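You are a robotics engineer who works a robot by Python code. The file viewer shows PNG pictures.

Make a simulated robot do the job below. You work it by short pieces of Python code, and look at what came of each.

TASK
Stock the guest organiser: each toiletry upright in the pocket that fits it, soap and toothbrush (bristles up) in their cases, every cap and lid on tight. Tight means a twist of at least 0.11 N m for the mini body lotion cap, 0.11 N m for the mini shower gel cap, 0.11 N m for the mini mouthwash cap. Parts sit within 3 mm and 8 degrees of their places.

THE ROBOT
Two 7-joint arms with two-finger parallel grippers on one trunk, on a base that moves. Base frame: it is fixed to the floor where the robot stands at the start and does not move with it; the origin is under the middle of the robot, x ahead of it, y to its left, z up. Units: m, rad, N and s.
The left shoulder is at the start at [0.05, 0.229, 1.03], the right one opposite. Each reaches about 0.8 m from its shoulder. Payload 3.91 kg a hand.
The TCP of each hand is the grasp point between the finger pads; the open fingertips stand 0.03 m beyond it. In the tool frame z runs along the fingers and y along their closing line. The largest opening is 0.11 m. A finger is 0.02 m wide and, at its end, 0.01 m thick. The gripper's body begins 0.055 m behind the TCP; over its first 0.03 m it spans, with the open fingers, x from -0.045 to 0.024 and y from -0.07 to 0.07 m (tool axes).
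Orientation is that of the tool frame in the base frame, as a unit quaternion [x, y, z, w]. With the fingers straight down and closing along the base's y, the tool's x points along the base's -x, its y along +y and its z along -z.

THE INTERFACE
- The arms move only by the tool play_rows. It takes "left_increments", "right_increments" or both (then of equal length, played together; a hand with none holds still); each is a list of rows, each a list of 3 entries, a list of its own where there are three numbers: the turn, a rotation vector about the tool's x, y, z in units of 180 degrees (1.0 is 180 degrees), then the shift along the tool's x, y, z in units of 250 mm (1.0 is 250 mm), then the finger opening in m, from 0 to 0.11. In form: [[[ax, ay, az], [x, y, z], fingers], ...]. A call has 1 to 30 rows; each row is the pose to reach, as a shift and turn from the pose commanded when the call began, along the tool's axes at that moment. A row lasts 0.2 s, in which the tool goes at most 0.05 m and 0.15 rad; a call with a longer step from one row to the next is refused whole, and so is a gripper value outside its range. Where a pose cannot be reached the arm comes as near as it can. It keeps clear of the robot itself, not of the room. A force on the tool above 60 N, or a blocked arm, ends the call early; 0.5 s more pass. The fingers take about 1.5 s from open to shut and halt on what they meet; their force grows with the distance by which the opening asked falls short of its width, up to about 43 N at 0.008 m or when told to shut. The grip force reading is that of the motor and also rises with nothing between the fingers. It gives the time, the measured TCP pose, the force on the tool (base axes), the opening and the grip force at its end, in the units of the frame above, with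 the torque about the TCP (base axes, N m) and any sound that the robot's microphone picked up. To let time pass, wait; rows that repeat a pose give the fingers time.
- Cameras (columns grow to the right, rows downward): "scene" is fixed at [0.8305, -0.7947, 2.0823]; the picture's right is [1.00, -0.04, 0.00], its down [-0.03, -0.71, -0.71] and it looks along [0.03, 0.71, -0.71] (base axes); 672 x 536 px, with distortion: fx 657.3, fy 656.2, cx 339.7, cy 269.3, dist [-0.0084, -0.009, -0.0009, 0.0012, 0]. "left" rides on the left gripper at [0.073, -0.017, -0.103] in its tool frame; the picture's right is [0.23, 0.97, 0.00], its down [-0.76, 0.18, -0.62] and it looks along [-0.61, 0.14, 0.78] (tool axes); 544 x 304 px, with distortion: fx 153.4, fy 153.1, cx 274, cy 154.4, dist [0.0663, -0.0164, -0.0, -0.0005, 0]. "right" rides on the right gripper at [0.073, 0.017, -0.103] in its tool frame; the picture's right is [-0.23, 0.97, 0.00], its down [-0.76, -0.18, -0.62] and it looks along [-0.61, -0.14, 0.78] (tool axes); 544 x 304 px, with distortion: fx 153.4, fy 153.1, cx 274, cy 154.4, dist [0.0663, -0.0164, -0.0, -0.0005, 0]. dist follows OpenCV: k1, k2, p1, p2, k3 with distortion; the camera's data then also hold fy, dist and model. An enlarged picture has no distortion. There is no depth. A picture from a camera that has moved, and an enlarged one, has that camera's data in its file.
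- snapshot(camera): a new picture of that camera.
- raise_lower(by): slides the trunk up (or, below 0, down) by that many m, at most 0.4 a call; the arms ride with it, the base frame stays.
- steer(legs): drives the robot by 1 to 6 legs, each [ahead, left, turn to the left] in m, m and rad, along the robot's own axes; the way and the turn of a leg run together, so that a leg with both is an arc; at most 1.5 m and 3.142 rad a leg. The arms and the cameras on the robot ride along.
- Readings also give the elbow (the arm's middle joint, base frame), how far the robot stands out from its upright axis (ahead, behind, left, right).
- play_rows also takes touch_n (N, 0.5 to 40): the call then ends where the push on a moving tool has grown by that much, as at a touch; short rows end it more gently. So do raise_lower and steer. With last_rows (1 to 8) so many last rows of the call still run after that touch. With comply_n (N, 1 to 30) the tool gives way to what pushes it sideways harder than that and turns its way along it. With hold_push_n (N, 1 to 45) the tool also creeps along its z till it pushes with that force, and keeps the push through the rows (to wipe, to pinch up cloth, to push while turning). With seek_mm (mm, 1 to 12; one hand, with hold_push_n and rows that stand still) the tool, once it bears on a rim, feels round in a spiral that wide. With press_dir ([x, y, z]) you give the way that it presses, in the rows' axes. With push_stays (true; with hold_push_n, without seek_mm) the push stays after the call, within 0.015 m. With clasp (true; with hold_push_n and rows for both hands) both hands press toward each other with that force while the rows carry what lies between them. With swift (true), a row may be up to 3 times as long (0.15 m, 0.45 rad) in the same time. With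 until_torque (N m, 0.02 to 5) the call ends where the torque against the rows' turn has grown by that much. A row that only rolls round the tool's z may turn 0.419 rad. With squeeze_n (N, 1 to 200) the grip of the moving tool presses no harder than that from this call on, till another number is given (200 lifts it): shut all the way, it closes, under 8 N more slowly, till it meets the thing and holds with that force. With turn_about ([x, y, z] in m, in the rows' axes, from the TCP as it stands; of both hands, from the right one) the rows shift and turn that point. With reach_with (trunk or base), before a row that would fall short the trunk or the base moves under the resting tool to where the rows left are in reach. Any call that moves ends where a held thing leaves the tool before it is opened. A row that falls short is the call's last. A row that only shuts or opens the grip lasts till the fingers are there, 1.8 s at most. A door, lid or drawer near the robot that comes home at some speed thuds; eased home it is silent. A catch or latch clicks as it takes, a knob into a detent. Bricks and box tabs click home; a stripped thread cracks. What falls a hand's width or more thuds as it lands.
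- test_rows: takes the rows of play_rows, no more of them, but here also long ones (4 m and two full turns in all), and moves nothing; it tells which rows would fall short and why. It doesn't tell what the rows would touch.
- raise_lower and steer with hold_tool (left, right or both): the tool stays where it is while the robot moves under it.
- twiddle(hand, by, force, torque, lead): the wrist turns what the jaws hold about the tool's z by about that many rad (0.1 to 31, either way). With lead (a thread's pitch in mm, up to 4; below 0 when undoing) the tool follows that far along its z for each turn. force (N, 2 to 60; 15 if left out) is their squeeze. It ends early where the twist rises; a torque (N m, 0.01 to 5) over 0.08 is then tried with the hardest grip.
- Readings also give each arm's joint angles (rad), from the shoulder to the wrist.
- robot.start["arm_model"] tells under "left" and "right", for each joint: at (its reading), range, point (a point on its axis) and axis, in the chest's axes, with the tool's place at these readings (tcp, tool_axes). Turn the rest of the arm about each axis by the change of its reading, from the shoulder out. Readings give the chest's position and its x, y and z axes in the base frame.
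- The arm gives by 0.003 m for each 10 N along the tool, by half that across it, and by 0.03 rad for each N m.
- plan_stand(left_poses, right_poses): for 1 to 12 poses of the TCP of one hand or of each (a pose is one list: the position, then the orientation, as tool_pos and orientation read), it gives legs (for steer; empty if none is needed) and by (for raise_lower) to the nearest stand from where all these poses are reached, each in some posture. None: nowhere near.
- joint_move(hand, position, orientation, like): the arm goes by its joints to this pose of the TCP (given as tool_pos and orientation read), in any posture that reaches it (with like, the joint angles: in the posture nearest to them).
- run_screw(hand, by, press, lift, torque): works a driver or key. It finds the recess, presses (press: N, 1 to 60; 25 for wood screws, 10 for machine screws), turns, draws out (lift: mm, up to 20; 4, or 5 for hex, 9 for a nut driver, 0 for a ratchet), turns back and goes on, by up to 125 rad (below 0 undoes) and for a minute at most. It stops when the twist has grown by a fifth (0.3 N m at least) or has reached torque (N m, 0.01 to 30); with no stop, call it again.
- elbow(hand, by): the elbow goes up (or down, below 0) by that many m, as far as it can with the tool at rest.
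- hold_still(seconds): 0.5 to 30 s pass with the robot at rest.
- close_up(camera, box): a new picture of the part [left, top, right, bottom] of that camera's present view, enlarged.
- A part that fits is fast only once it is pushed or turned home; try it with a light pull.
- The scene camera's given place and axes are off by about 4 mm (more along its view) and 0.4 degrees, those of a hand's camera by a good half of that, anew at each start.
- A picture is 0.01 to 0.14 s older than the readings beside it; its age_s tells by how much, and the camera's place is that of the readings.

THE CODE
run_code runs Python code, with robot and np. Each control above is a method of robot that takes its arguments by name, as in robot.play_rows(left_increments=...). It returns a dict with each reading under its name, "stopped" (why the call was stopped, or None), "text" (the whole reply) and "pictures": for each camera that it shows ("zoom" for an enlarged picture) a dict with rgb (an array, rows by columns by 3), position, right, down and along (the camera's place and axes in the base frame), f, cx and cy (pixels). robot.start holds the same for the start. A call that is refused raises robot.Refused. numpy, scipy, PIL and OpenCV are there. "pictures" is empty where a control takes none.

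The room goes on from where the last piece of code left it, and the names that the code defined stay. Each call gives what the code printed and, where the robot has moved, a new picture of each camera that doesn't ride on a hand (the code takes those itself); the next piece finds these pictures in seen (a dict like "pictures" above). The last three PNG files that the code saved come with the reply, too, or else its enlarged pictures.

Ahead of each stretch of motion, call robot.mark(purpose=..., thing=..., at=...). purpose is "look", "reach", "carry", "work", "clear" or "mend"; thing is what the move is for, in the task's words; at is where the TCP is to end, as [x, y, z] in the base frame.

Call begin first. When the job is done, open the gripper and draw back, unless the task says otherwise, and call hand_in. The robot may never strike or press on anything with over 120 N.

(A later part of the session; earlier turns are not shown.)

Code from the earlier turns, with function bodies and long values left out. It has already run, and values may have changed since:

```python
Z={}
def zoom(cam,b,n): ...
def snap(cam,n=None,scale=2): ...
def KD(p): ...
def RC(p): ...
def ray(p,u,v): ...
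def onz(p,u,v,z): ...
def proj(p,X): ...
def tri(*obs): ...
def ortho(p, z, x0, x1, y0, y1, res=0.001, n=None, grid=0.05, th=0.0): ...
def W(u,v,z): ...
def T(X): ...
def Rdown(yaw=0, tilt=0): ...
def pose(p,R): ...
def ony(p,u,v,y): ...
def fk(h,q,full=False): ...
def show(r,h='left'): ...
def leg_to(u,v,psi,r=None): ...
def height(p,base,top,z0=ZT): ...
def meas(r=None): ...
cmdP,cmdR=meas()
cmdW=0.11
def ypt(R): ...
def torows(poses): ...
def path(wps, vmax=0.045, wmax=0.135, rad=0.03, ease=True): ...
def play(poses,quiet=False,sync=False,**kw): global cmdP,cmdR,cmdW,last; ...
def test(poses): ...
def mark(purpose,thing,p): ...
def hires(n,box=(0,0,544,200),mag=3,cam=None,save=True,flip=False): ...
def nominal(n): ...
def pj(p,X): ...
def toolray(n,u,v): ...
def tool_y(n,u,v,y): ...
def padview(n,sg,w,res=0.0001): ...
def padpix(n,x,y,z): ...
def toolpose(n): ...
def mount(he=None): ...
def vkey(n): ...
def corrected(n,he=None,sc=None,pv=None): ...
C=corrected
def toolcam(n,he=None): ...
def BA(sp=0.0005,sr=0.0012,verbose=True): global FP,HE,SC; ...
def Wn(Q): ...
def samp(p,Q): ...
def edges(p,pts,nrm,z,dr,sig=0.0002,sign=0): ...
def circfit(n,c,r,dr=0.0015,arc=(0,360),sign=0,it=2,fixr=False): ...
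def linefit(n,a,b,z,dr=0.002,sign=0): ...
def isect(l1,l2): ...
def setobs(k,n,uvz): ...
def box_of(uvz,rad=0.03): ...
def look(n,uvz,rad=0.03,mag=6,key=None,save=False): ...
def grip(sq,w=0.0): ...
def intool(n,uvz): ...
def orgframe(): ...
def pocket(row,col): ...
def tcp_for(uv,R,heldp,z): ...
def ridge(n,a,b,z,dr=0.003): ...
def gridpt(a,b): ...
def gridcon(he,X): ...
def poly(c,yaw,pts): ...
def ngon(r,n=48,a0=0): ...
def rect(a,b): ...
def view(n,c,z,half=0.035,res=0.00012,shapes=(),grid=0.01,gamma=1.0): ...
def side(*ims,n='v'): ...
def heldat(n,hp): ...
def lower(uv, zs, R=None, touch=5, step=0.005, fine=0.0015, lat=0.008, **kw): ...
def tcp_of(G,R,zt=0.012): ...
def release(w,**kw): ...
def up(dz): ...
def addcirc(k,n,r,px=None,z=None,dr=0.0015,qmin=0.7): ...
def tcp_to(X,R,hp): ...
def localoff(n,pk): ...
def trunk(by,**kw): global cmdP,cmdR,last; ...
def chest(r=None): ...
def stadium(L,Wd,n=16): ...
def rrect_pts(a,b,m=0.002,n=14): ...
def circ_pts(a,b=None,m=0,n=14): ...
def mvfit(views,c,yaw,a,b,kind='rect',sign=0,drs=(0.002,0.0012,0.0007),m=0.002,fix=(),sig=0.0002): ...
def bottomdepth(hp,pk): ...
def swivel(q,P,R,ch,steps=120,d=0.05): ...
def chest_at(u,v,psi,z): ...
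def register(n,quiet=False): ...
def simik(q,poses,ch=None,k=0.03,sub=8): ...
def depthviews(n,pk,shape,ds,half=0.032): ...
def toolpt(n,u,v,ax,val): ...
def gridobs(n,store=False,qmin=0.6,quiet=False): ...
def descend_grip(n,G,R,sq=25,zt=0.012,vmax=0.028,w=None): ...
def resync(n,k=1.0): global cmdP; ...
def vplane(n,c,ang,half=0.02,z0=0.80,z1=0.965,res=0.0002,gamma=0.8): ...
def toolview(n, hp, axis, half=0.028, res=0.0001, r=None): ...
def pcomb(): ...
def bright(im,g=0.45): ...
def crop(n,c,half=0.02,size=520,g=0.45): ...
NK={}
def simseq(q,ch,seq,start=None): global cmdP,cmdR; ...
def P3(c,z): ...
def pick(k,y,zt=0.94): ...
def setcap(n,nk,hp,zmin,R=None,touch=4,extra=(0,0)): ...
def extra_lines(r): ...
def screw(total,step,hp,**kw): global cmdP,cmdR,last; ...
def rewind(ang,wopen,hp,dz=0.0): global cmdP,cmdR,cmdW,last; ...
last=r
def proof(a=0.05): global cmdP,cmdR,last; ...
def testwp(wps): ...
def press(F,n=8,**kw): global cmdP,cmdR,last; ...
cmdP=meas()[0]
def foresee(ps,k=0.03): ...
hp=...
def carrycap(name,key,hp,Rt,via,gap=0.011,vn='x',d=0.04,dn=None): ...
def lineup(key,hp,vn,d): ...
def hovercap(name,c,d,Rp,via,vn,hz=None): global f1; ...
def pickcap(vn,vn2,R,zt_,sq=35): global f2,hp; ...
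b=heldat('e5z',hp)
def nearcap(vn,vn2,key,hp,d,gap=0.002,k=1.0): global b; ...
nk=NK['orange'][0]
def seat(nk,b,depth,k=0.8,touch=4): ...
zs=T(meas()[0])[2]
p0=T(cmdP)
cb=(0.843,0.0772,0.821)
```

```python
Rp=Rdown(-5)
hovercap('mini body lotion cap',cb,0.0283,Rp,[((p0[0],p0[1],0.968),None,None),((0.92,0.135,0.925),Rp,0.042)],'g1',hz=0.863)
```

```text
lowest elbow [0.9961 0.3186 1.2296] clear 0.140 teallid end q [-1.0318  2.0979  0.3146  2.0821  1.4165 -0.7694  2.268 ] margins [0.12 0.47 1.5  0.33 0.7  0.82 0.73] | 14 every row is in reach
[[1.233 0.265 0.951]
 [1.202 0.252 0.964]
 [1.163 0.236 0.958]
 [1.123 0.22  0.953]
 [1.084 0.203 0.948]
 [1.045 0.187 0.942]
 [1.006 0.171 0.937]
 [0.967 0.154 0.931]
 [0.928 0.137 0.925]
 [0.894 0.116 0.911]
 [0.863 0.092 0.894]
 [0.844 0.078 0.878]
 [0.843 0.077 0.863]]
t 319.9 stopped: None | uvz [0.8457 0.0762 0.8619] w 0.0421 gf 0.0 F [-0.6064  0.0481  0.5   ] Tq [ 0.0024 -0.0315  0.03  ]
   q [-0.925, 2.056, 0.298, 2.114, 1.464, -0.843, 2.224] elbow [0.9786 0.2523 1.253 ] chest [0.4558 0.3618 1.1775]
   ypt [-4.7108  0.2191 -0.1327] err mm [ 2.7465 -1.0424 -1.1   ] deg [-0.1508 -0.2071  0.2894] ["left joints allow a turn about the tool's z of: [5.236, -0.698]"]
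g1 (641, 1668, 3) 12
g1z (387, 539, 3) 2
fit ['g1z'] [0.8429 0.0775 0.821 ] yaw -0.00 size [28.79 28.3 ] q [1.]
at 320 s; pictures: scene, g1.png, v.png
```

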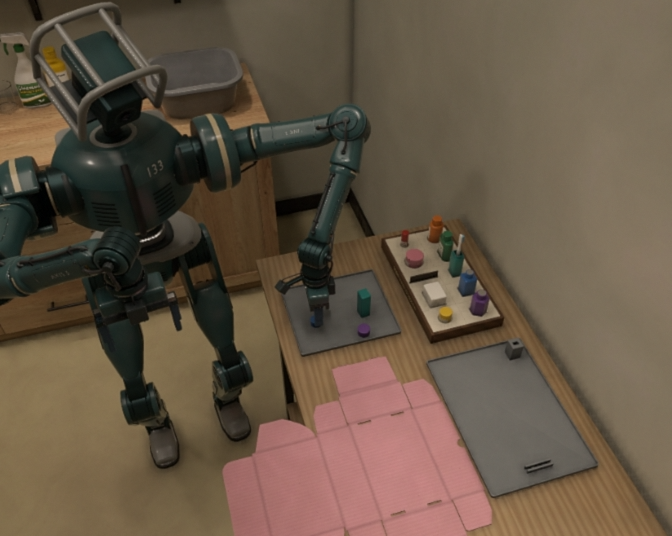

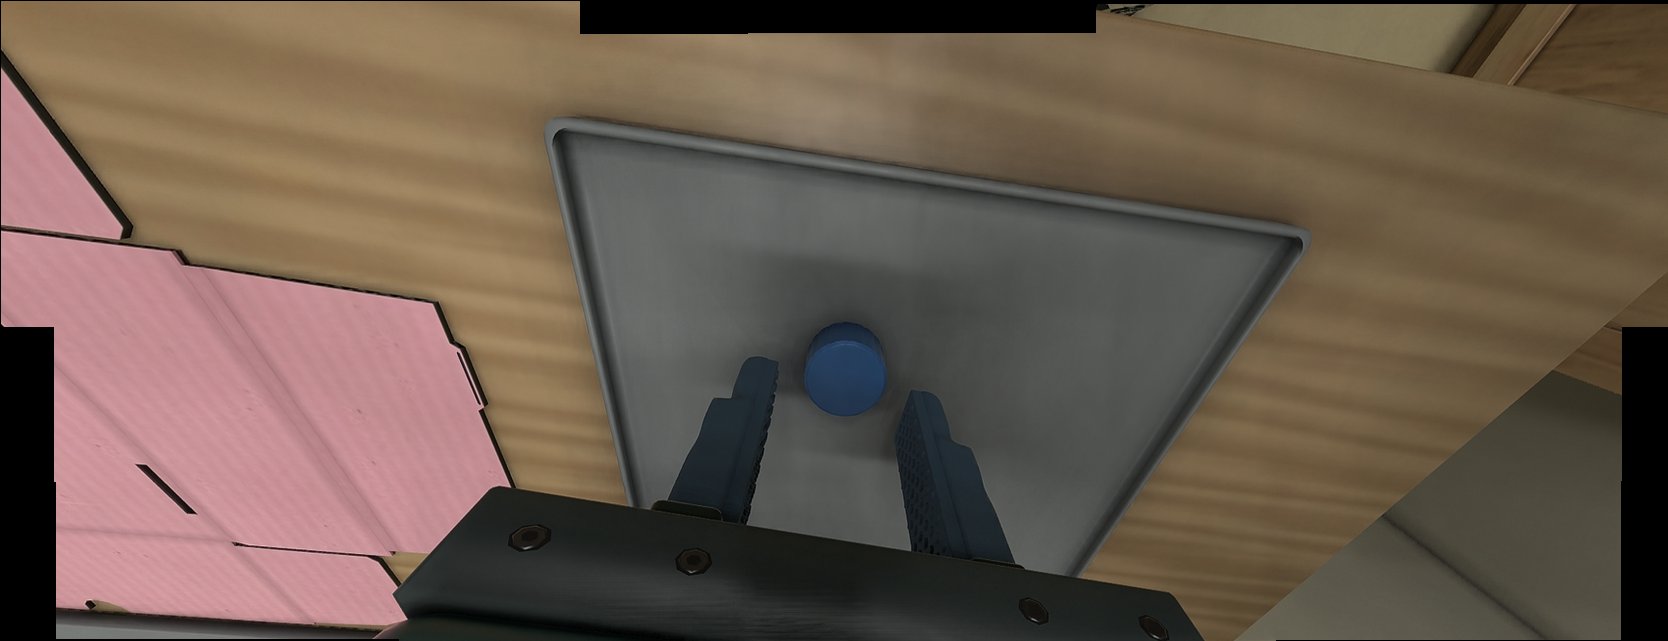

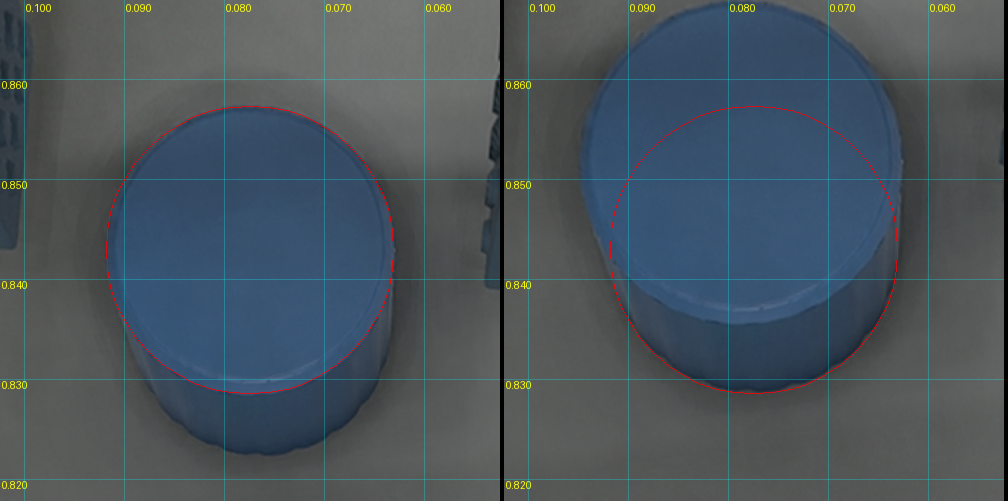

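```python
pickcap('g1','g2',Rp,0.8072,sq=20)
print(last['robot x, y, heading'], [l for l in last['text'].split('\n') if l.startswith(('stands','trunk','robot'))])
```

```text
resync [ 2.4714 -1.2567 -1.4398]
t 322.1 stopped: None | uvz [0.841  0.0761 0.8366] w 0.0282 gf 20.9 F [ 1.4068 -0.1446 -0.3   ] Tq [-0.0194  0.0048  0.01  ]
   q [-1.035, 2.098, 0.323, 2.082, 1.41, -0.773, 2.279] elbow [0.9738 0.239  1.242 ] chest [0.4558 0.3618 1.1775]
   ypt [-4.7108  0.2191 -0.1327] err mm [-1.949  -1.3518 -0.6   ] deg [-0.1508 -0.2071  0.2894] ["left joints allow a turn about the tool's z of: [5.236, -0.698]"]
g2 (374, 539, 3) 2
fit ['g2'] [0.8412 0.0758 0.821 ] yaw 0.00 size [28.52 28.79] q [0.89]
held [ 0.0004 -0.0001  0.0329] [-4.6552  0.2475 -0.1247]
[0.353, 0.4584, -1.182] ['trunk travel left (down, up): [-0.397, 0.106]', 'robot x, y, heading: [0.353, 0.4584, -1.182]', 'stands out: [0.556, 0.295, 0.568, 0.354]']
at 322 s; pictures: scene, v.png
```

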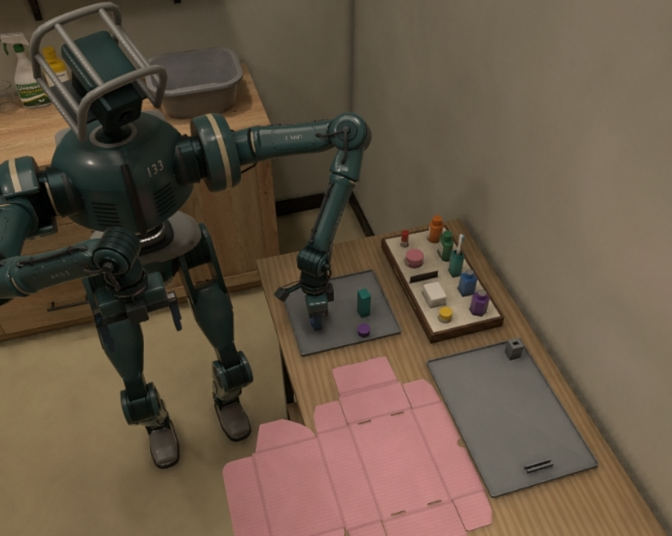

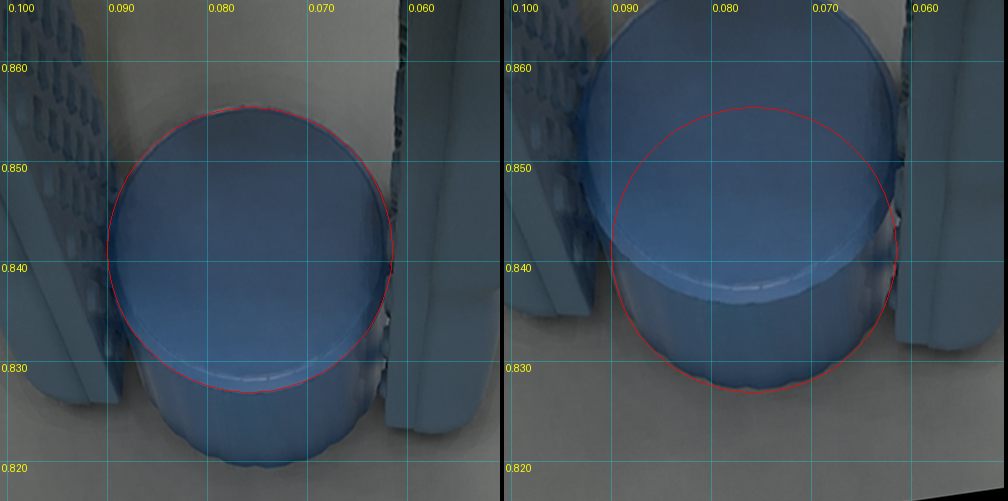

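```python
hb=hp.copy();nk=NK['blue'][0]
p0=T(cmdP);Rm=Rdown(85)
ps=path([((p0[0]+0.005,p0[1],0.915),Rdown(0),None),((0.93,0.072,0.945),Rdown(22),None),((1.12,0.06,0.975),Rm,None)],vmax=0.045,rad=0.035,wmax=0.145)
ok=foresee(ps);print(np.round([T(p[0]) for p in ps],3))
if ok:
    mark('carry','mini body lotion cap',(nk[0],nk[1],nk[2]+0.025))
    play(ps)
    d_=W(0,-0.2,0)[:2];h=last['robot x, y, heading'][2]
    a=d_[0]*np.cos(h)+d_[1]*np.sin(h);l=-d_[0]*np.sin(h)+d_[1]*np.cos(h);print(a,l)
    last=robot.steer(legs=[[float(a),float(l),0.0]],hold_tool='left');show(last);print(extra_lines(last))
    cmdP=meas()[0];print(ypt(meas()[1]),T(cmdP))
```

```text
lowest elbow [0.9958 0.3564 1.2289] clear 0.158 teallid end q [-0.5948  1.8863  0.1871  1.2568  1.9688 -1.261   2.6531] margins [0.23 0.51 2.27 0.36 0.89 0.72 0.35] | 14 every row is in reach
[[0.844 0.077 0.86 ]
 [0.851 0.077 0.902]
 [0.872 0.076 0.923]
 [0.901 0.074 0.934]
 [0.93  0.072 0.943]
 [0.953 0.071 0.949]
 [0.977 0.069 0.952]
 [1.001 0.068 0.956]
 [1.024 0.066 0.96 ]
 [1.048 0.065 0.964]
 [1.072 0.063 0.967]
 [1.095 0.062 0.971]
 [1.112 0.061 0.974]
 [1.12  0.06  0.975]]
t 325.4 stopped: None | uvz [1.1181 0.0605 0.9756] w 0.0282 gf 20.1 F [-0.097   0.0242  0.1   ] Tq [0.0024 0.0097 0.02  ]
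   q [-0.562, 1.866, 0.183, 1.283, 1.93, -1.269, 2.677] elbow [0.9941 0.3211 1.2485] chest [0.4558 0.3619 1.1775]
   ypt [85.0842 -0.2744 -0.3846] err mm [-1.9488  0.5165  0.6   ] deg [-0.3066 -0.3594  0.0832] ["left joints allow a turn about the tool's z of: [5.585, -0.349]"]
0.19791703874313513 -0.028789681747951733
t 332.2 stopped: None | uvz [1.1197 0.0599 0.9744] w 0.0282 gf 20.3 F [-1.0915  0.1691  0.3   ] Tq [-0.0097  0.0024  0.01  ]
   q [0.482, 2.169, -1.168, 1.686, 2.119, -0.997, 2.386] elbow [0.9445 0.2519 1.3211] chest [0.4569 0.1603 1.1754]
[]
[85.0832  0.1615 -0.0128] [1.1197 0.0599 0.9744]
at 332 s; pictures: scene
```

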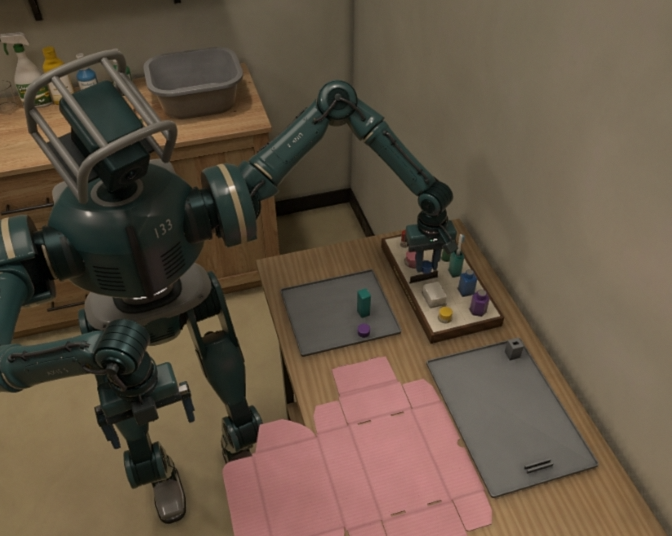

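```python
NK['blue']=(NK['blue'][0],0,0.0215,0.0215)
Rt=Rdown(130)
carrycap('mini body lotion cap','blue',hb,Rt,[((nk[0]-0.004,nk[1],0.968),Rt,None)],vn='g3',d=0.0285,gap=0.008)
```

```text
lowest elbow [0.9954 0.1894 1.2161] clear 0.089 brush end q [ 0.2766  1.7506 -0.9761  0.9571  2.1582 -1.1411  2.8347] margins [1.43 0.42 1.4  0.88 0.66 0.8  0.15] | 9 every row is in reach
[[1.13  0.059 0.974]
 [1.149 0.059 0.973]
 [1.168 0.058 0.972]
 [1.187 0.057 0.971]
 [1.206 0.056 0.97 ]
 [1.225 0.055 0.968]
 [1.236 0.055 0.959]
 [1.238 0.055 0.944]]
t 334.3 stopped: None | uvz [1.2365 0.0554 0.9449] w 0.0282 gf 20.8 F [ 0.3153  0.0245 -0.7   ] Tq [-0.0145 -0.017   0.02  ]
   q [0.281, 1.827, -0.963, 1.009, 2.171, -1.176, 2.852] elbow [0.9891 0.1965 1.239 ] chest [0.4569 0.16   1.1754]
   ypt [130.1091  -0.0415  -0.6159] err mm [-1.7582  0.5364  0.684 ] deg [ 0.3646 -0.4982  0.1089] ["left joints allow a turn about the tool's z of: [5.934, -0.175]"]
g3 (641, 1668, 3) 12
reg g3 7 [-0.0311 -1.0067 -0.3991] [-0.0179  0.0077  0.0009] rms px 0.11
g3z (453, 539, 3) 2
cap bottom [1.2374 0.0545 0.9114] neck [1.2386 0.0547 0.9033] [130.1583  -0.0078  -0.4532]
at 334 s; pictures: scene, g3.png, v.png
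```

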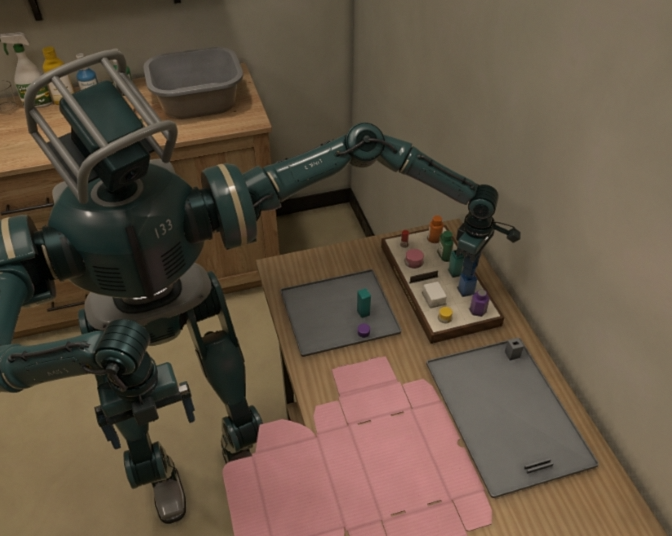

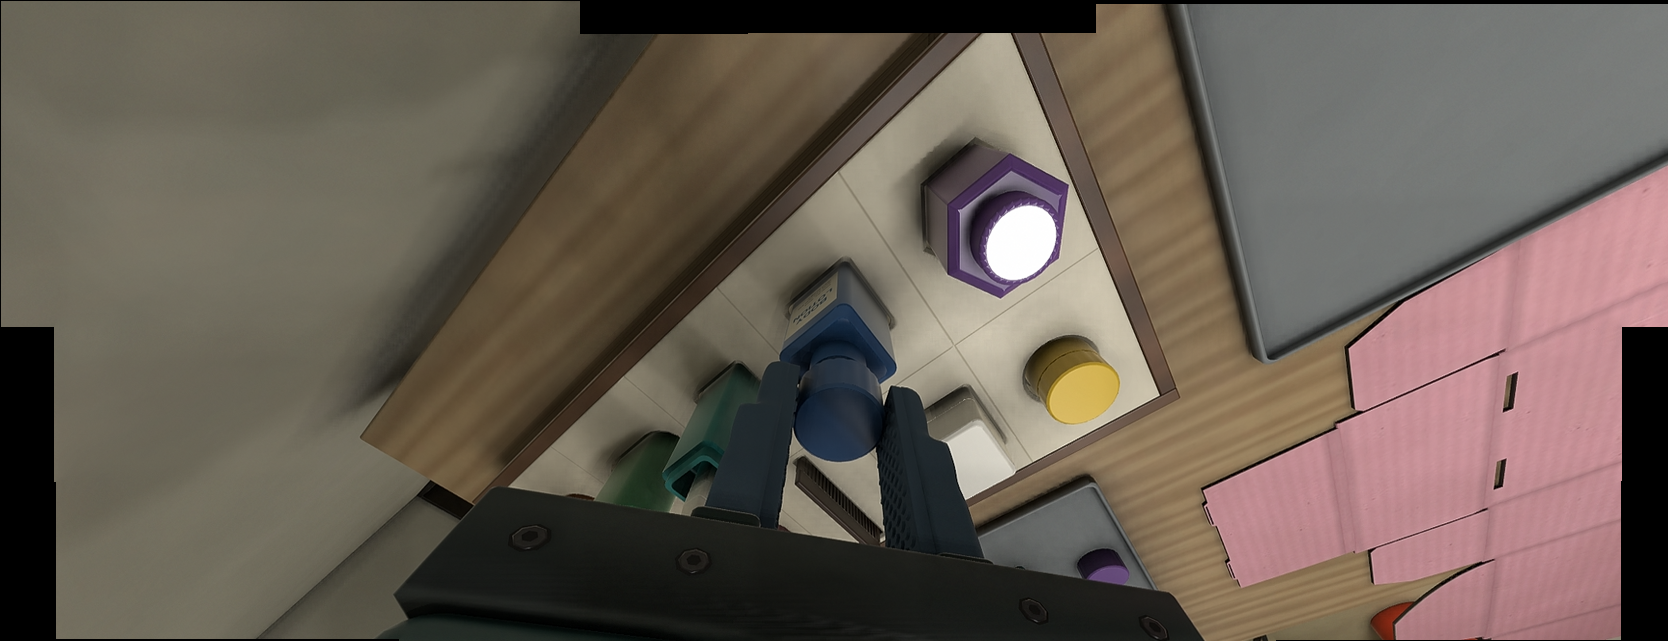

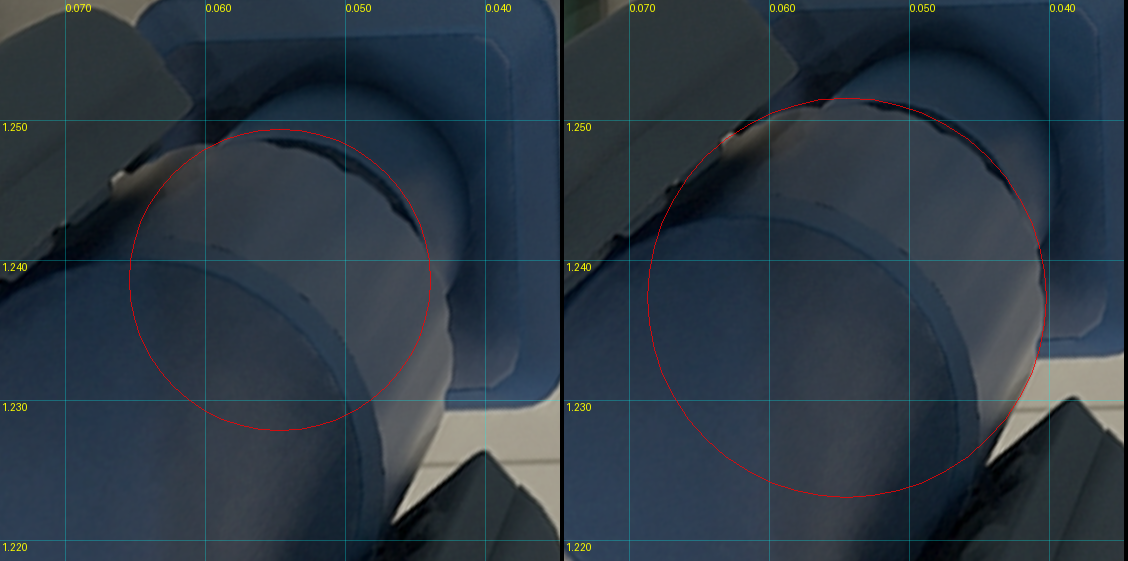

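```python
hp=hb
nearcap('g3z','g4','blue',hb,0.0285,gap=0.0025,k=0.4)
print(mvfit(['g3','f3'],NK['purple'][0],0,0.0199,0.0199,'circ',drs=(0.001,0.0006)))
```

```text
t 334.9 stopped: None | uvz [1.2354 0.0556 0.9395] w 0.0282 gf 21.0 F [ 1.334  -0.0234  1.    ] Tq [-0.      0.0412  0.    ]
   q [0.279, 1.813, -0.96, 1.0, 2.164, -1.173, 2.85] elbow [0.9897 0.1944 1.2352] chest [0.4569 0.16   1.1754]
   ypt [129.9997   0.0327  -0.4714] err mm [-3.3581  0.6247  0.8536] deg [ 0.328  -0.3401 -0.0001] ["left joints allow a turn about the tool's z of: [5.76, -0.175]"]
g4 (641, 1668, 3) 12
reg g4 7 [ 0.8822 -1.6647  0.1823] [-0.0309  0.0075  0.0521] rms px 0.13
g4z (465, 540, 3) 2
cap [1.2376 0.0534 0.9067] to go [ 1.0665  1.223  -3.3566]
fit ['g3', 'f3'] [ 1.2407 -0.0152  0.8999] yaw 0.00 size [20.  19.9] q [1.   0.62]
(array([ 1.2407, -0.0152,  0.8999]), np.float64(2.688567038448276e-07), np.float64(0.02000466802849925), np.float64(0.0199))
at 335 s; pictures: scene, v.png
```

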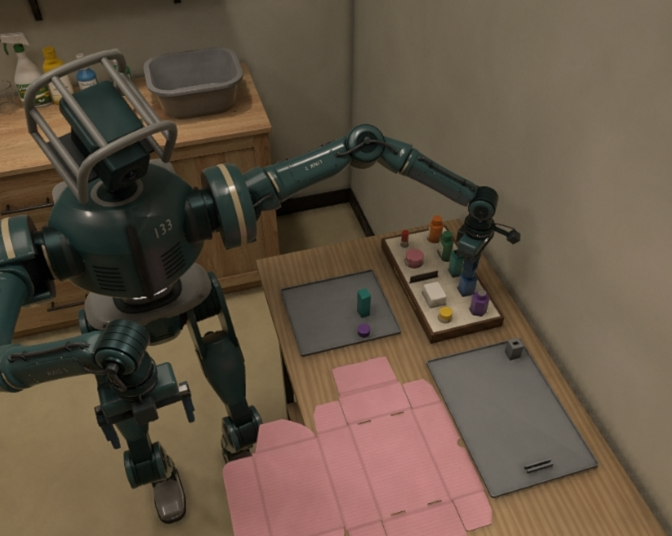

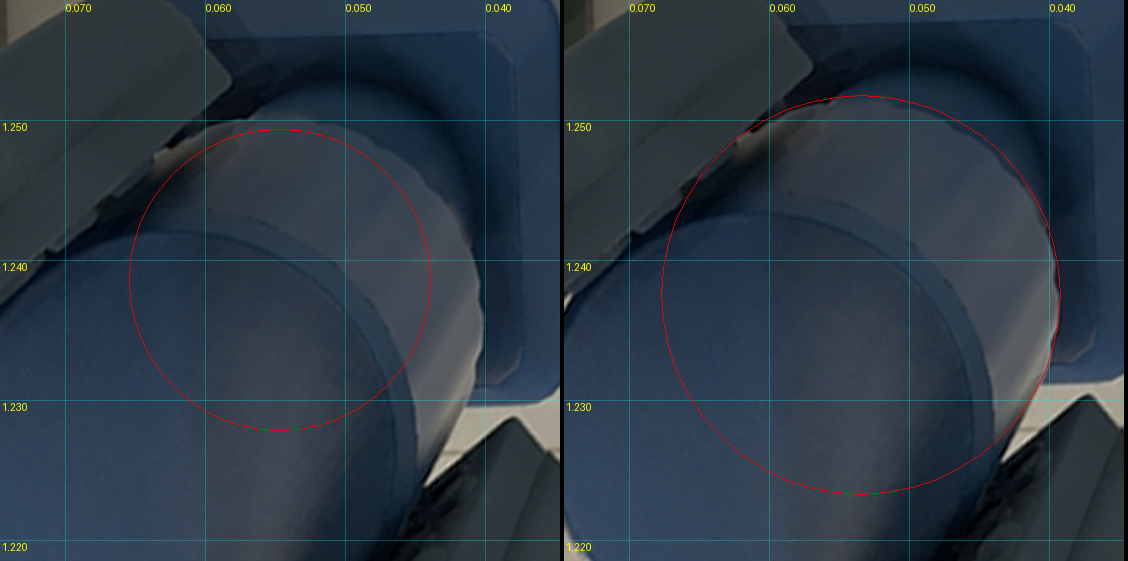

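```python
seat(nk,b,0.011,k=0.8)
hires('g5',(0,0,544,210),3,save=False);register('g5');look('g5z',(nk[0],nk[1],0.89),0.035,key='g5',save=True)
print(heldat('g5z',hb),ypt(C('g5z')['tr']))
```

```text
["left joints allow a turn about the tool's z of: [5.76, -0.175]", "stopped in row 10 (left hand): the force on the tool changed by as much as was asked; the commanded pose now lies on the row's line, as far along as the tool got"]
stopped bottom at [1.2386 0.0541 0.8944] depth 8.9 F [ 1.1402 -0.3873 -0.4   ] w 0.0282
g5 (641, 1668, 3) 12
reg g5 7 [-0.21   -0.862   0.0739] [-0.0393  0.021   0.0191] rms px 0.15
g5z (533, 569, 3) 4
[1.2387 0.054  0.8948] [130.1069  -0.0331  -0.4346]
at 337 s; pictures: scene, g5z.png
```

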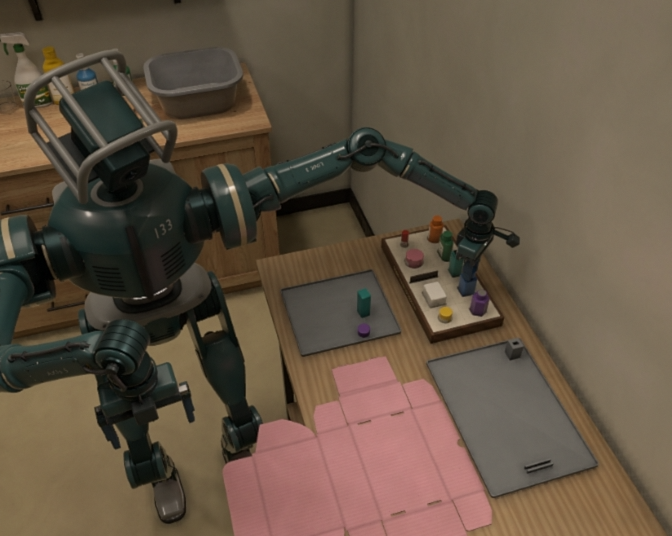

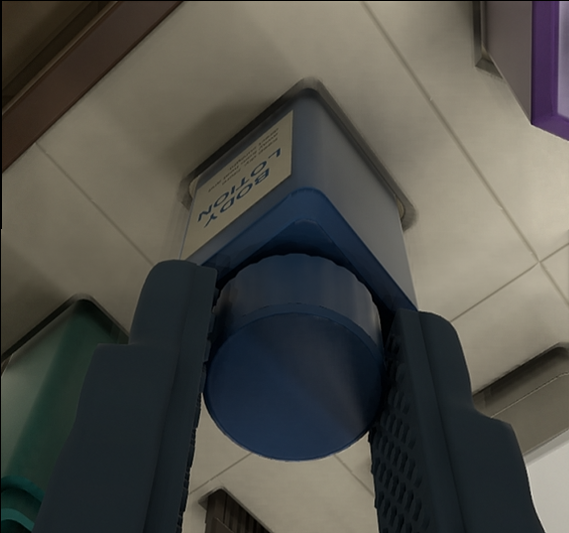

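```python
mark('work','mini body lotion cap',tuple(T(cmdP)-[0,0,0.004]))
screw(5.6,0.188,None,hold_push_n=4,until_torque=0.08,squeeze_n=11)
hires('g6',(0,0,544,210),3);register('g6');look('g6z',(nk[0],nk[1],0.89),0.035,key='g6',save=True)
print(heldat('g6z',hb),ypt(C('g6z')['tr']))
```

```text
t 343.8 stopped: None | uvz [1.2378 0.0546 0.9249] w 0.0282 gf 14.3 F [ 0.7765 -0.6058  4.2   ] Tq [-0.034   0.0291  0.05  ]
   q [0.684, 1.738, -1.206, 0.97, 1.986, -1.237, -2.723] elbow [0.9925 0.2059 1.2066] chest [0.4565 0.16   1.1754]
   ["left joints allow a turn about the tool's z of: [0.175, -5.76]"]
   turned 321 deg, sank 2.4 mm [168.9787   0.1145  -0.003 ]
g6 (641, 1668, 3) 12
reg g6 4 [ 0.6068 -0.291  -0.1097] [-0.0023 -0.0014  0.0411] rms px 0.05
g6z (392, 540, 3) 2
[1.2389 0.055  0.8922] [169.025    0.1641  -0.043 ]
at 344 s; pictures: scene, g6.png, g6z.png
```

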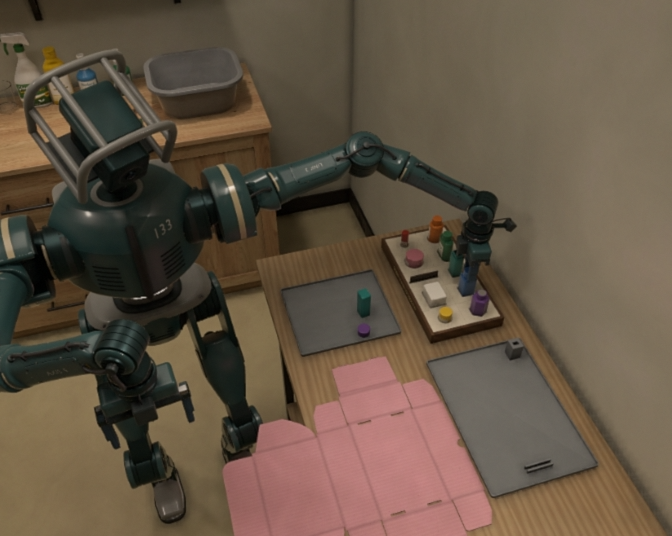

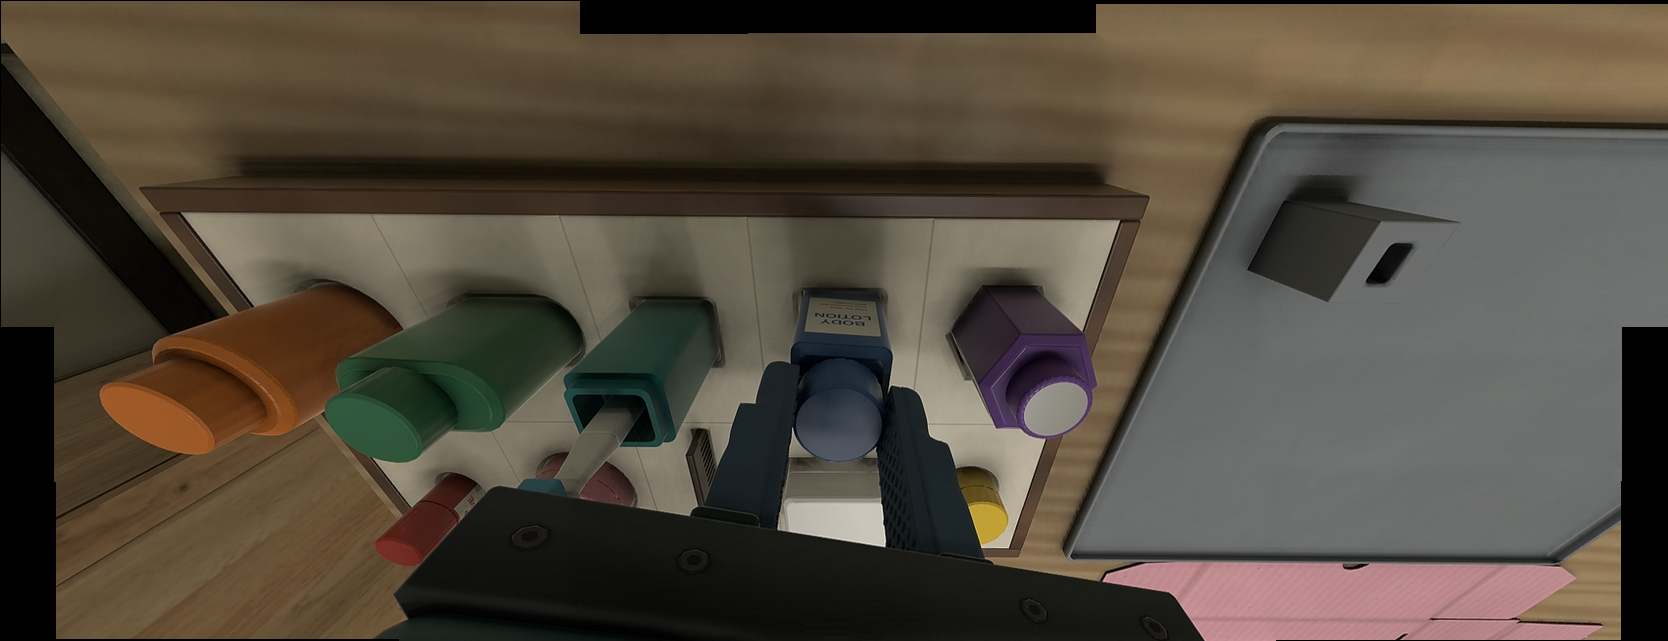

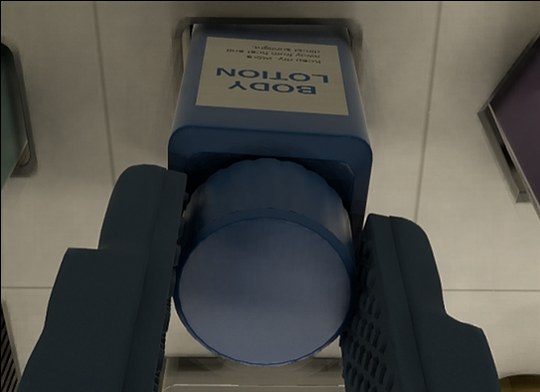

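```python
rewind(4.4,0.04,(0.0002,0.0),dz=0.003)
look('g7',(nk[0],nk[1],0.89),0.035)
ftop=mvfit(['g7'],(1.2387,0.055,0.9097),0,0.0285,0.0285,'circ',fix=(2,),drs=(0.002,0.001,0.0006))
print(intool('g7',(ftop[0][0],ftop[0][1],0.892)))
side(Z['g7']['rgb'],view('g7',ftop[0],0.9097,0.025,0.0001,[poly(ftop[0],0,ngon(ftop[2]/2,48))],gamma=0.8))
```

```text
t 347.7 stopped: None | uvz [1.2394 0.0553 0.9257] w 0.0405 gf 0.1 F [-0.6553  0.6787 -0.1   ] Tq [-0.0267  0.017   0.06  ]
   q [0.438, 1.759, -1.051, 0.967, 2.087, -1.196, 1.658] elbow [0.9933 0.1974 1.2162] chest [0.4569 0.16   1.1754]
   ["left joints allow a turn about the tool's z of: [4.712, -1.396]"]
g7 (471, 540, 3) 2
fit ['g7'] [1.2374 0.0552 0.9097] yaw -0.00 size [28.46 28.5 ] q [1.]
[0.0011 0.0011 0.0339]
at 348 s; pictures: scene, v.png
```

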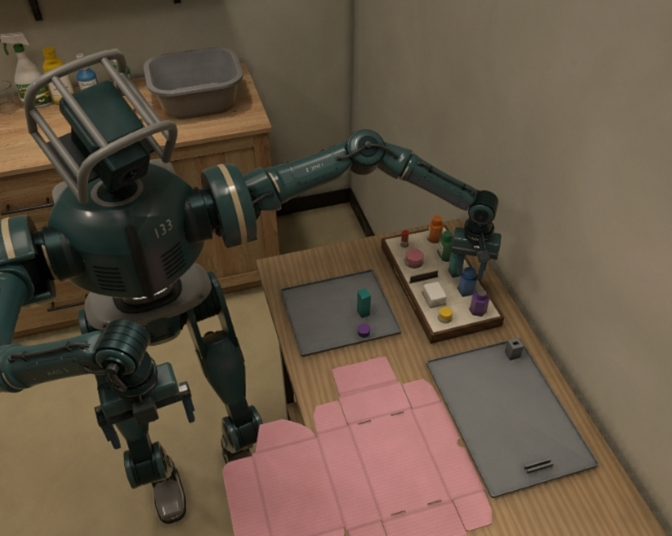

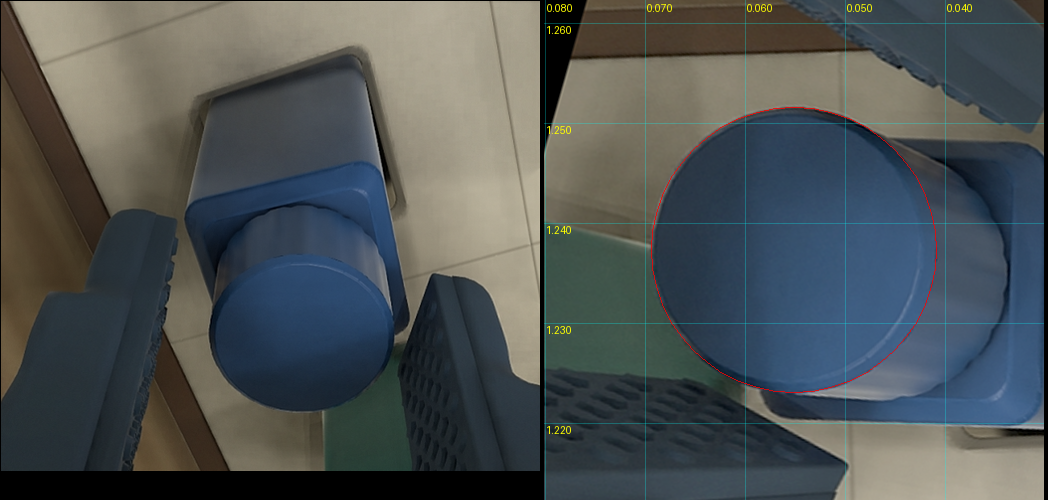

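```python
def regrip(off,sq):
    global last,cmdP,cmdR,cmdW
    sh=[float(off[0]/0.25),float(off[1]/0.25),float(off[2]/0.25)]
    last=robot.play_rows(left_increments=[[[0.0,0.0,0.0],sh,cmdW-0.004],[[0.0,0.0,0.0],sh,0.0]],squeeze_n=sq);show(last);cmdP,cmdR=meas();cmdW=0.0
def screwfeed(total,step,pitch=0.0028,**kw):
    global last,cmdP,cmdR
    n=int(np.ceil(total/step));R0=meas()[1];z0=last['left_tool_pos'][2]
    rows=[[[0.0,0.0,float(total*(i+1)/n/np.pi)],[0.0,0.0,float(pitch*total*(i+1)/n/2/np.pi/0.25)],0.0] for i in range(n)]
    last=robot.play_rows(left_increments=rows,**kw);show(last);print('  ',extra_lines(last))
    cmdP,cmdR=meas();a=(R0.inv()*cmdR).as_rotvec()[2]%(2*np.pi)
    print('   turned %.0f deg, sank %.1f mm'%(np.degrees(a if a<6.1 else a-2*np.pi),(z0-cmdP[2])*1000),ypt(cmdR))
regrip((0.0008,0.0009,0.0),16)
screwfeed(2.9,0.1,until_torque=0.15)
look('g8',(nk[0],nk[1],0.89),0.035,save=True);0
```

```text
t 349.3 stopped: None | uvz [1.2375 0.0552 0.9261] w 0.0282 gf 12.8 F [-0.3397  0.2908  1.    ] Tq [0.0412 0.     0.02  ]
   q [0.438, 1.766, -1.056, 0.979, 2.089, -1.19, 1.658] elbow [0.9938 0.1974 1.2134] chest [0.4569 0.16   1.1754]
t 355.5 stopped: None | uvz [1.2381 0.0554 0.9255] w 0.0282 gf 12.4 F [0.412  0.4126 0.2   ] Tq [ 0.0194 -0.0461  0.03  ]
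   q [0.634, 1.749, -1.173, 0.988, 2.0, -1.223, -1.213] elbow [0.9956 0.205  1.2066] chest [0.4569 0.16   1.1754]
   ["left joints allow a turn about the tool's z of: [1.745, -4.189]"]
   turned 166 deg, sank 0.6 mm [-105.135    -0.3257    0.1589]
g8 (390, 540, 3) 2
at 355 s; pictures: scene, g8.png
```

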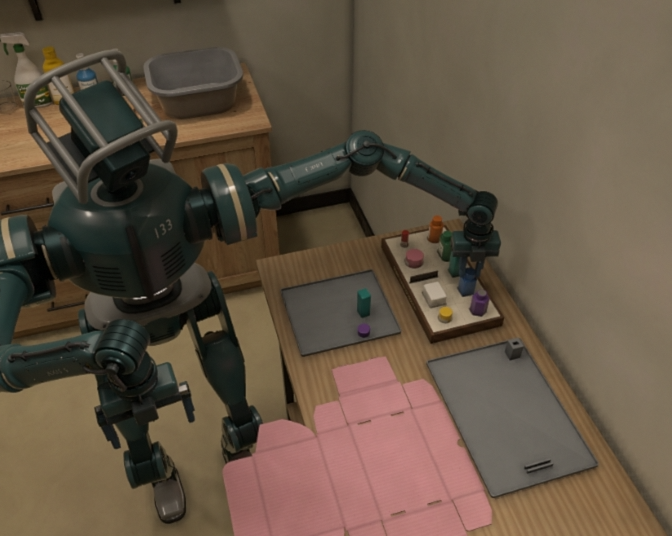

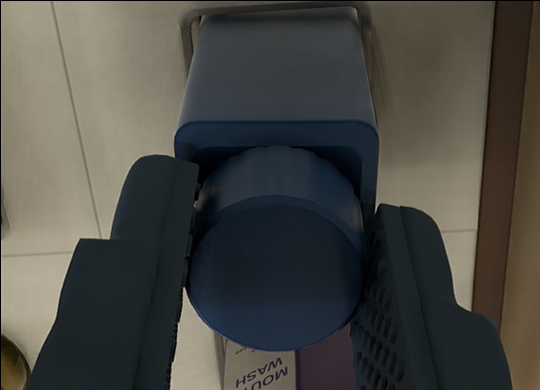

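```python
screwfeed(1.6,0.055,until_torque=0.16,squeeze_n=26)
look('g9',(nk[0],nk[1],0.89),0.035,save=True);0
```

```text
t 360.2 stopped: stopped in row 17 (left hand): the torque grew by the amount asked; the commanded pose is now the measured one | uvz [1.2383 0.0554 0.9242] w 0.028 gf 24.8 F [-0.0242 -0.097  -0.7   ] Tq [ 0.0097 -0.0024 -0.02  ]
   q [0.675, 1.742, -1.197, 0.981, 1.979, -1.236, -2.065] elbow [0.9932 0.2037 1.202 ] chest [0.4569 0.16   1.1754]
   ["left joints allow a turn about the tool's z of: [0.873, -5.061]", 'stopped in row 17 (left hand): the torque grew by the amount asked; the commanded pose is now the measured one']
   turned 49 deg, sank 1.3 mm [-153.8667   -0.2257   -0.2837]
g9 (539, 578, 3) 4
at 360 s; pictures: scene, g9.png
```

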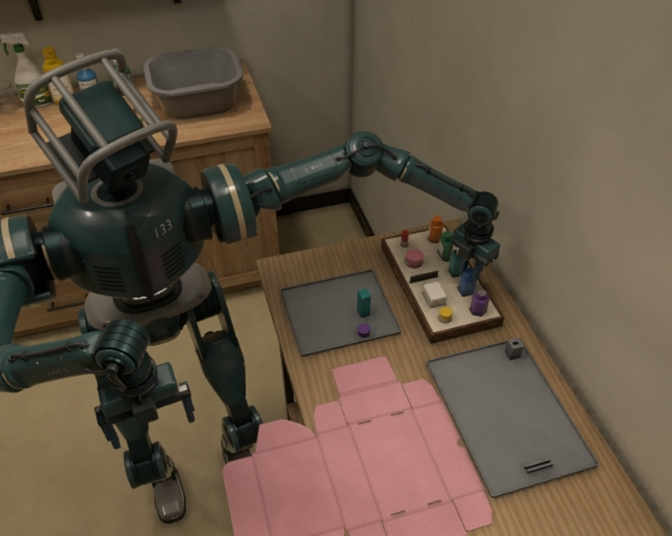

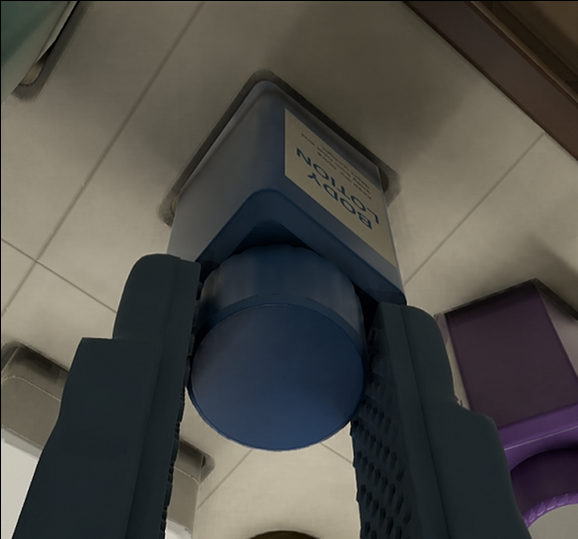

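```python
proof(0.05)
print(last['text'])
```

```text
t 361.7 stopped: None | uvz [1.2384 0.0556 0.9242] w 0.028 gf 24.4 F [-0.0003  0.4123 -0.4   ] Tq [-0.0243  0.0267  0.16  ]
   q [0.679, 1.74, -1.199, 0.979, 1.981, -1.237, -2.115] elbow [0.9932 0.2037 1.202 ] chest [0.457  0.16   1.1754]
   ["left joints allow a turn about the tool's z of: [0.873, -5.061]"]
[-156.6579   -0.2554   -0.3977]
clock: 361.7
left_tool_pos: [1.1882, 0.3536, 0.9242]
left_orientation: [0.947, 0.32, 0.001, -0.004]
left_ft_force: [-0.1, 0.4, -0.4]
left_mean force: [0.45, 0.16, 0.0]
left_ft_torque: [-0.03, 0.02, 0.16]
left_width: 0.028
left_gripper_force: 24.4
left_joint angles: [0.679, 1.74, -1.199, 0.979, 1.981, -1.237, -2.115]
left_elbow: [0.9144, 0.4379, 1.202]
right_tool_pos: [0.5449, -0.2273, 1.1722]
right_orientation: [0.556, 0.831, 0.0, 0.0]
right_ft_force: [-0.1, -0.3, 0.3]
right_mean force: [0.04, 0.17, 0.0]
right_ft_torque: [0.04, 0.01, 0.05]
right_width: 0.11
right_gripper_force: 0.1
right_joint angles: [1.756, 0.23, -1.227, 1.211, 1.611, -1.995, 1.021]
right_elbow: [0.278, -0.1635, 1.2388]
left joints allow a turn about the tool's z of: [0.873, -5.061]
trunk travel left (down, up): [-0.395, 0.108]
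robot x, y, heading: [0.4045, 0.2667, -1.182]
stands out: [0.556, 0.295, 0.85, 0.353]
chest position: [0.4047, 0.2658, 1.1754]
chest axes: [[0.3815, -0.9244, 0.0], [0.9244, 0.3815, -0.0001], [0.0, 0.0001, 1.0]]
at 362 s; pictures: scene
```

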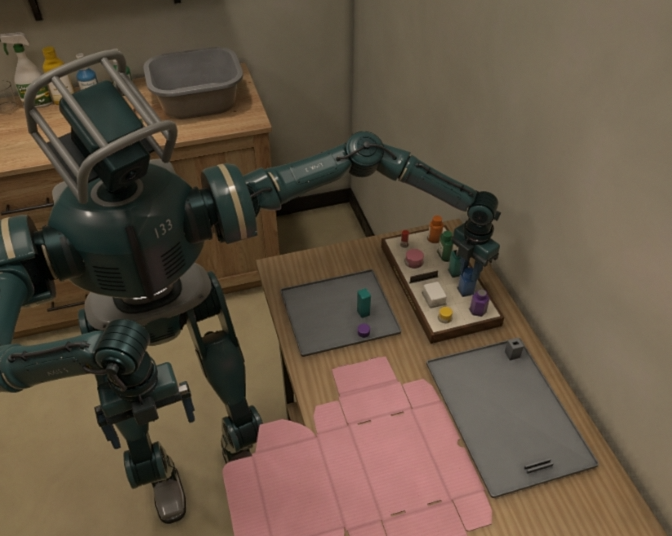

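```python
r=robot.snapshot(camera='left');print(r.keys())
if 'left_ft_torque' in r:
    print([robot.snapshot(camera='left')['left_ft_torque'][2] for i in range(8)])
fp=mvfit(['c3','d1','e1'],(0.951,0.018,0.821),0,0.031,0.031,'circ',drs=(0.002,0.001,0.0006))
p0=T(cmdP);cpu=(0.951,0.018,0.821)
for y in(-90,-60,-30):
    Rp=Rdown(y)
    ps=path([((p0[0],p0[1],0.965),None,None),((1.17,0.03,0.97),Rdown(-140),0.045),((0.98,0.018,0.925),Rp,0.045),((cpu[0],cpu[1],0.885),Rp,None),((cpu[0],cpu[1],0.863),Rp,None)],vmax=0.045,rad=0.03,wmax=0.145)
    foresee(ps+[(W(cpu[0],cpu[1],0.836),Rp,0.04)])
```

```text
dict_keys(['stopped', 'text', 'taken', 'pictures'])
fit ['c3', 'd1', 'e1'] [0.9497 0.0158 0.8206] yaw 0.00 size [31.85 31.  ] q [1.   0.46 0.96]
lowest elbow [0.9921 0.2097 1.2134] clear 0.108 teallid end q [ 0.3905  1.8957 -1.2321  2.1503  1.3638 -0.7267  0.2667] margins [1.54 0.45 1.33 0.3  0.92 0.71 0.9 ] | 13 every row is in reach
lowest elbow [0.9921 0.2096 1.2132] clear 0.108 teallid end q [ 0.3279  1.9033 -1.1853  2.1503  1.3699 -0.7051  0.7972] margins [1.48 0.44 1.38 0.3  0.92 0.71 0.9 ] | 17 every row is in reach
lowest elbow [0.9922 0.2095 1.2131] clear 0.108 teallid end q [ 0.2523  1.9143 -1.1296  2.1502  1.3776 -0.6775  1.3294] margins [1.4  0.42 1.4  0.3  0.92 0.71 0.9 ] | 21 every row is in reach
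at 362 s; pictures: scene
```

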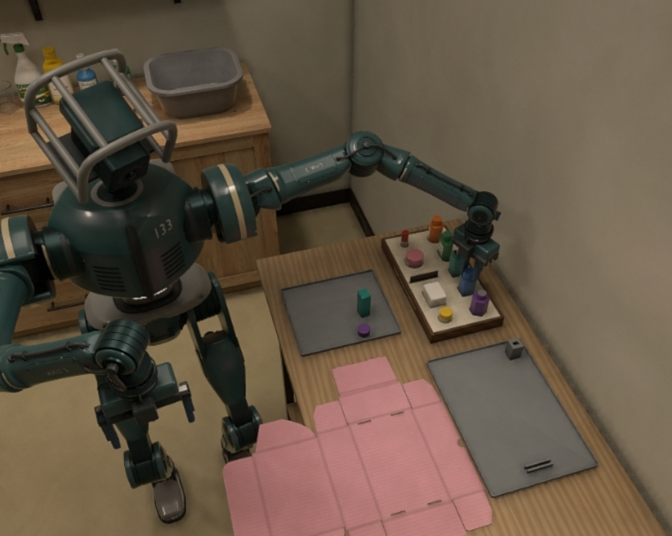

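```python
proof(0.03)
```

```text
t 362.8 stopped: None | uvz [1.2387 0.0558 0.9242] w 0.028 gf 24.5 F [-0.1446 -1.4068  0.4   ] Tq [-0.0437  0.0315  0.13  ]
   q [0.681, 1.74, -1.201, 0.976, 1.983, -1.237, -2.147] elbow [0.9932 0.2037 1.202 ] chest [0.4569 0.16   1.1754]
   ["left joints allow a turn about the tool's z of: [0.873, -5.236]"]
[-158.3619   -0.1052   -0.3273]
at 363 s; pictures: scene
```

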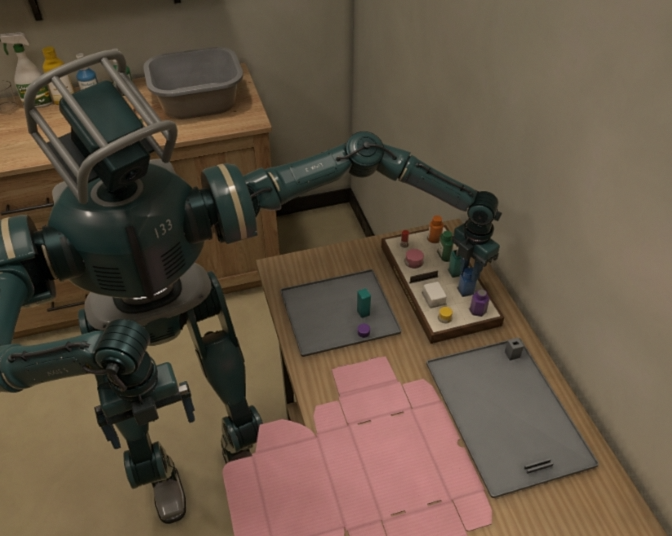

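```python
hires('ga',(0,0,544,210),3);register('ga');look('gaz',(nk[0],nk[1],0.89),0.035,key='ga')
def toolview(n,zt,half=0.018,res=0.00006,gamma=0.6):
    p=C(n);s=np.arange(-half,half,res);X,Y=np.meshgrid(s,s,indexing='ij')
    P=p['tp']+p['tr'].apply(np.stack([-X.ravel(),Y.ravel(),np.full(X.size,zt)],1))
    Q=np.array([T(x) for x in P[:1]]);M=np.array([T(np.eye(3)[i]) for i in range(3)])
    Q=(P@M).reshape(len(s),len(s),3)
    im=samp(p,Q).clip(0,255);im=im/np.percentile(im,99.5);return (255*im.clip(0,1)**gamma).astype('u1')
side(toolview('g8',0.034),toolview('g9',0.034),toolview('gaz',0.034))
side(view('g9',nk,0.8885,0.028,0.0001,gamma=0.6),view('gaz',nk,0.8885,0.028,0.0001,gamma=0.6),n='w')
```

```text
ga (641, 1668, 3) 12
reg ga 5 [-0.0115 -0.8608  0.096 ] [-0.011  -0.0117  0.0172] rms px 0.17
gaz (530, 571, 3) 4
at 363 s; pictures: ga.png, v.png, w.png
```

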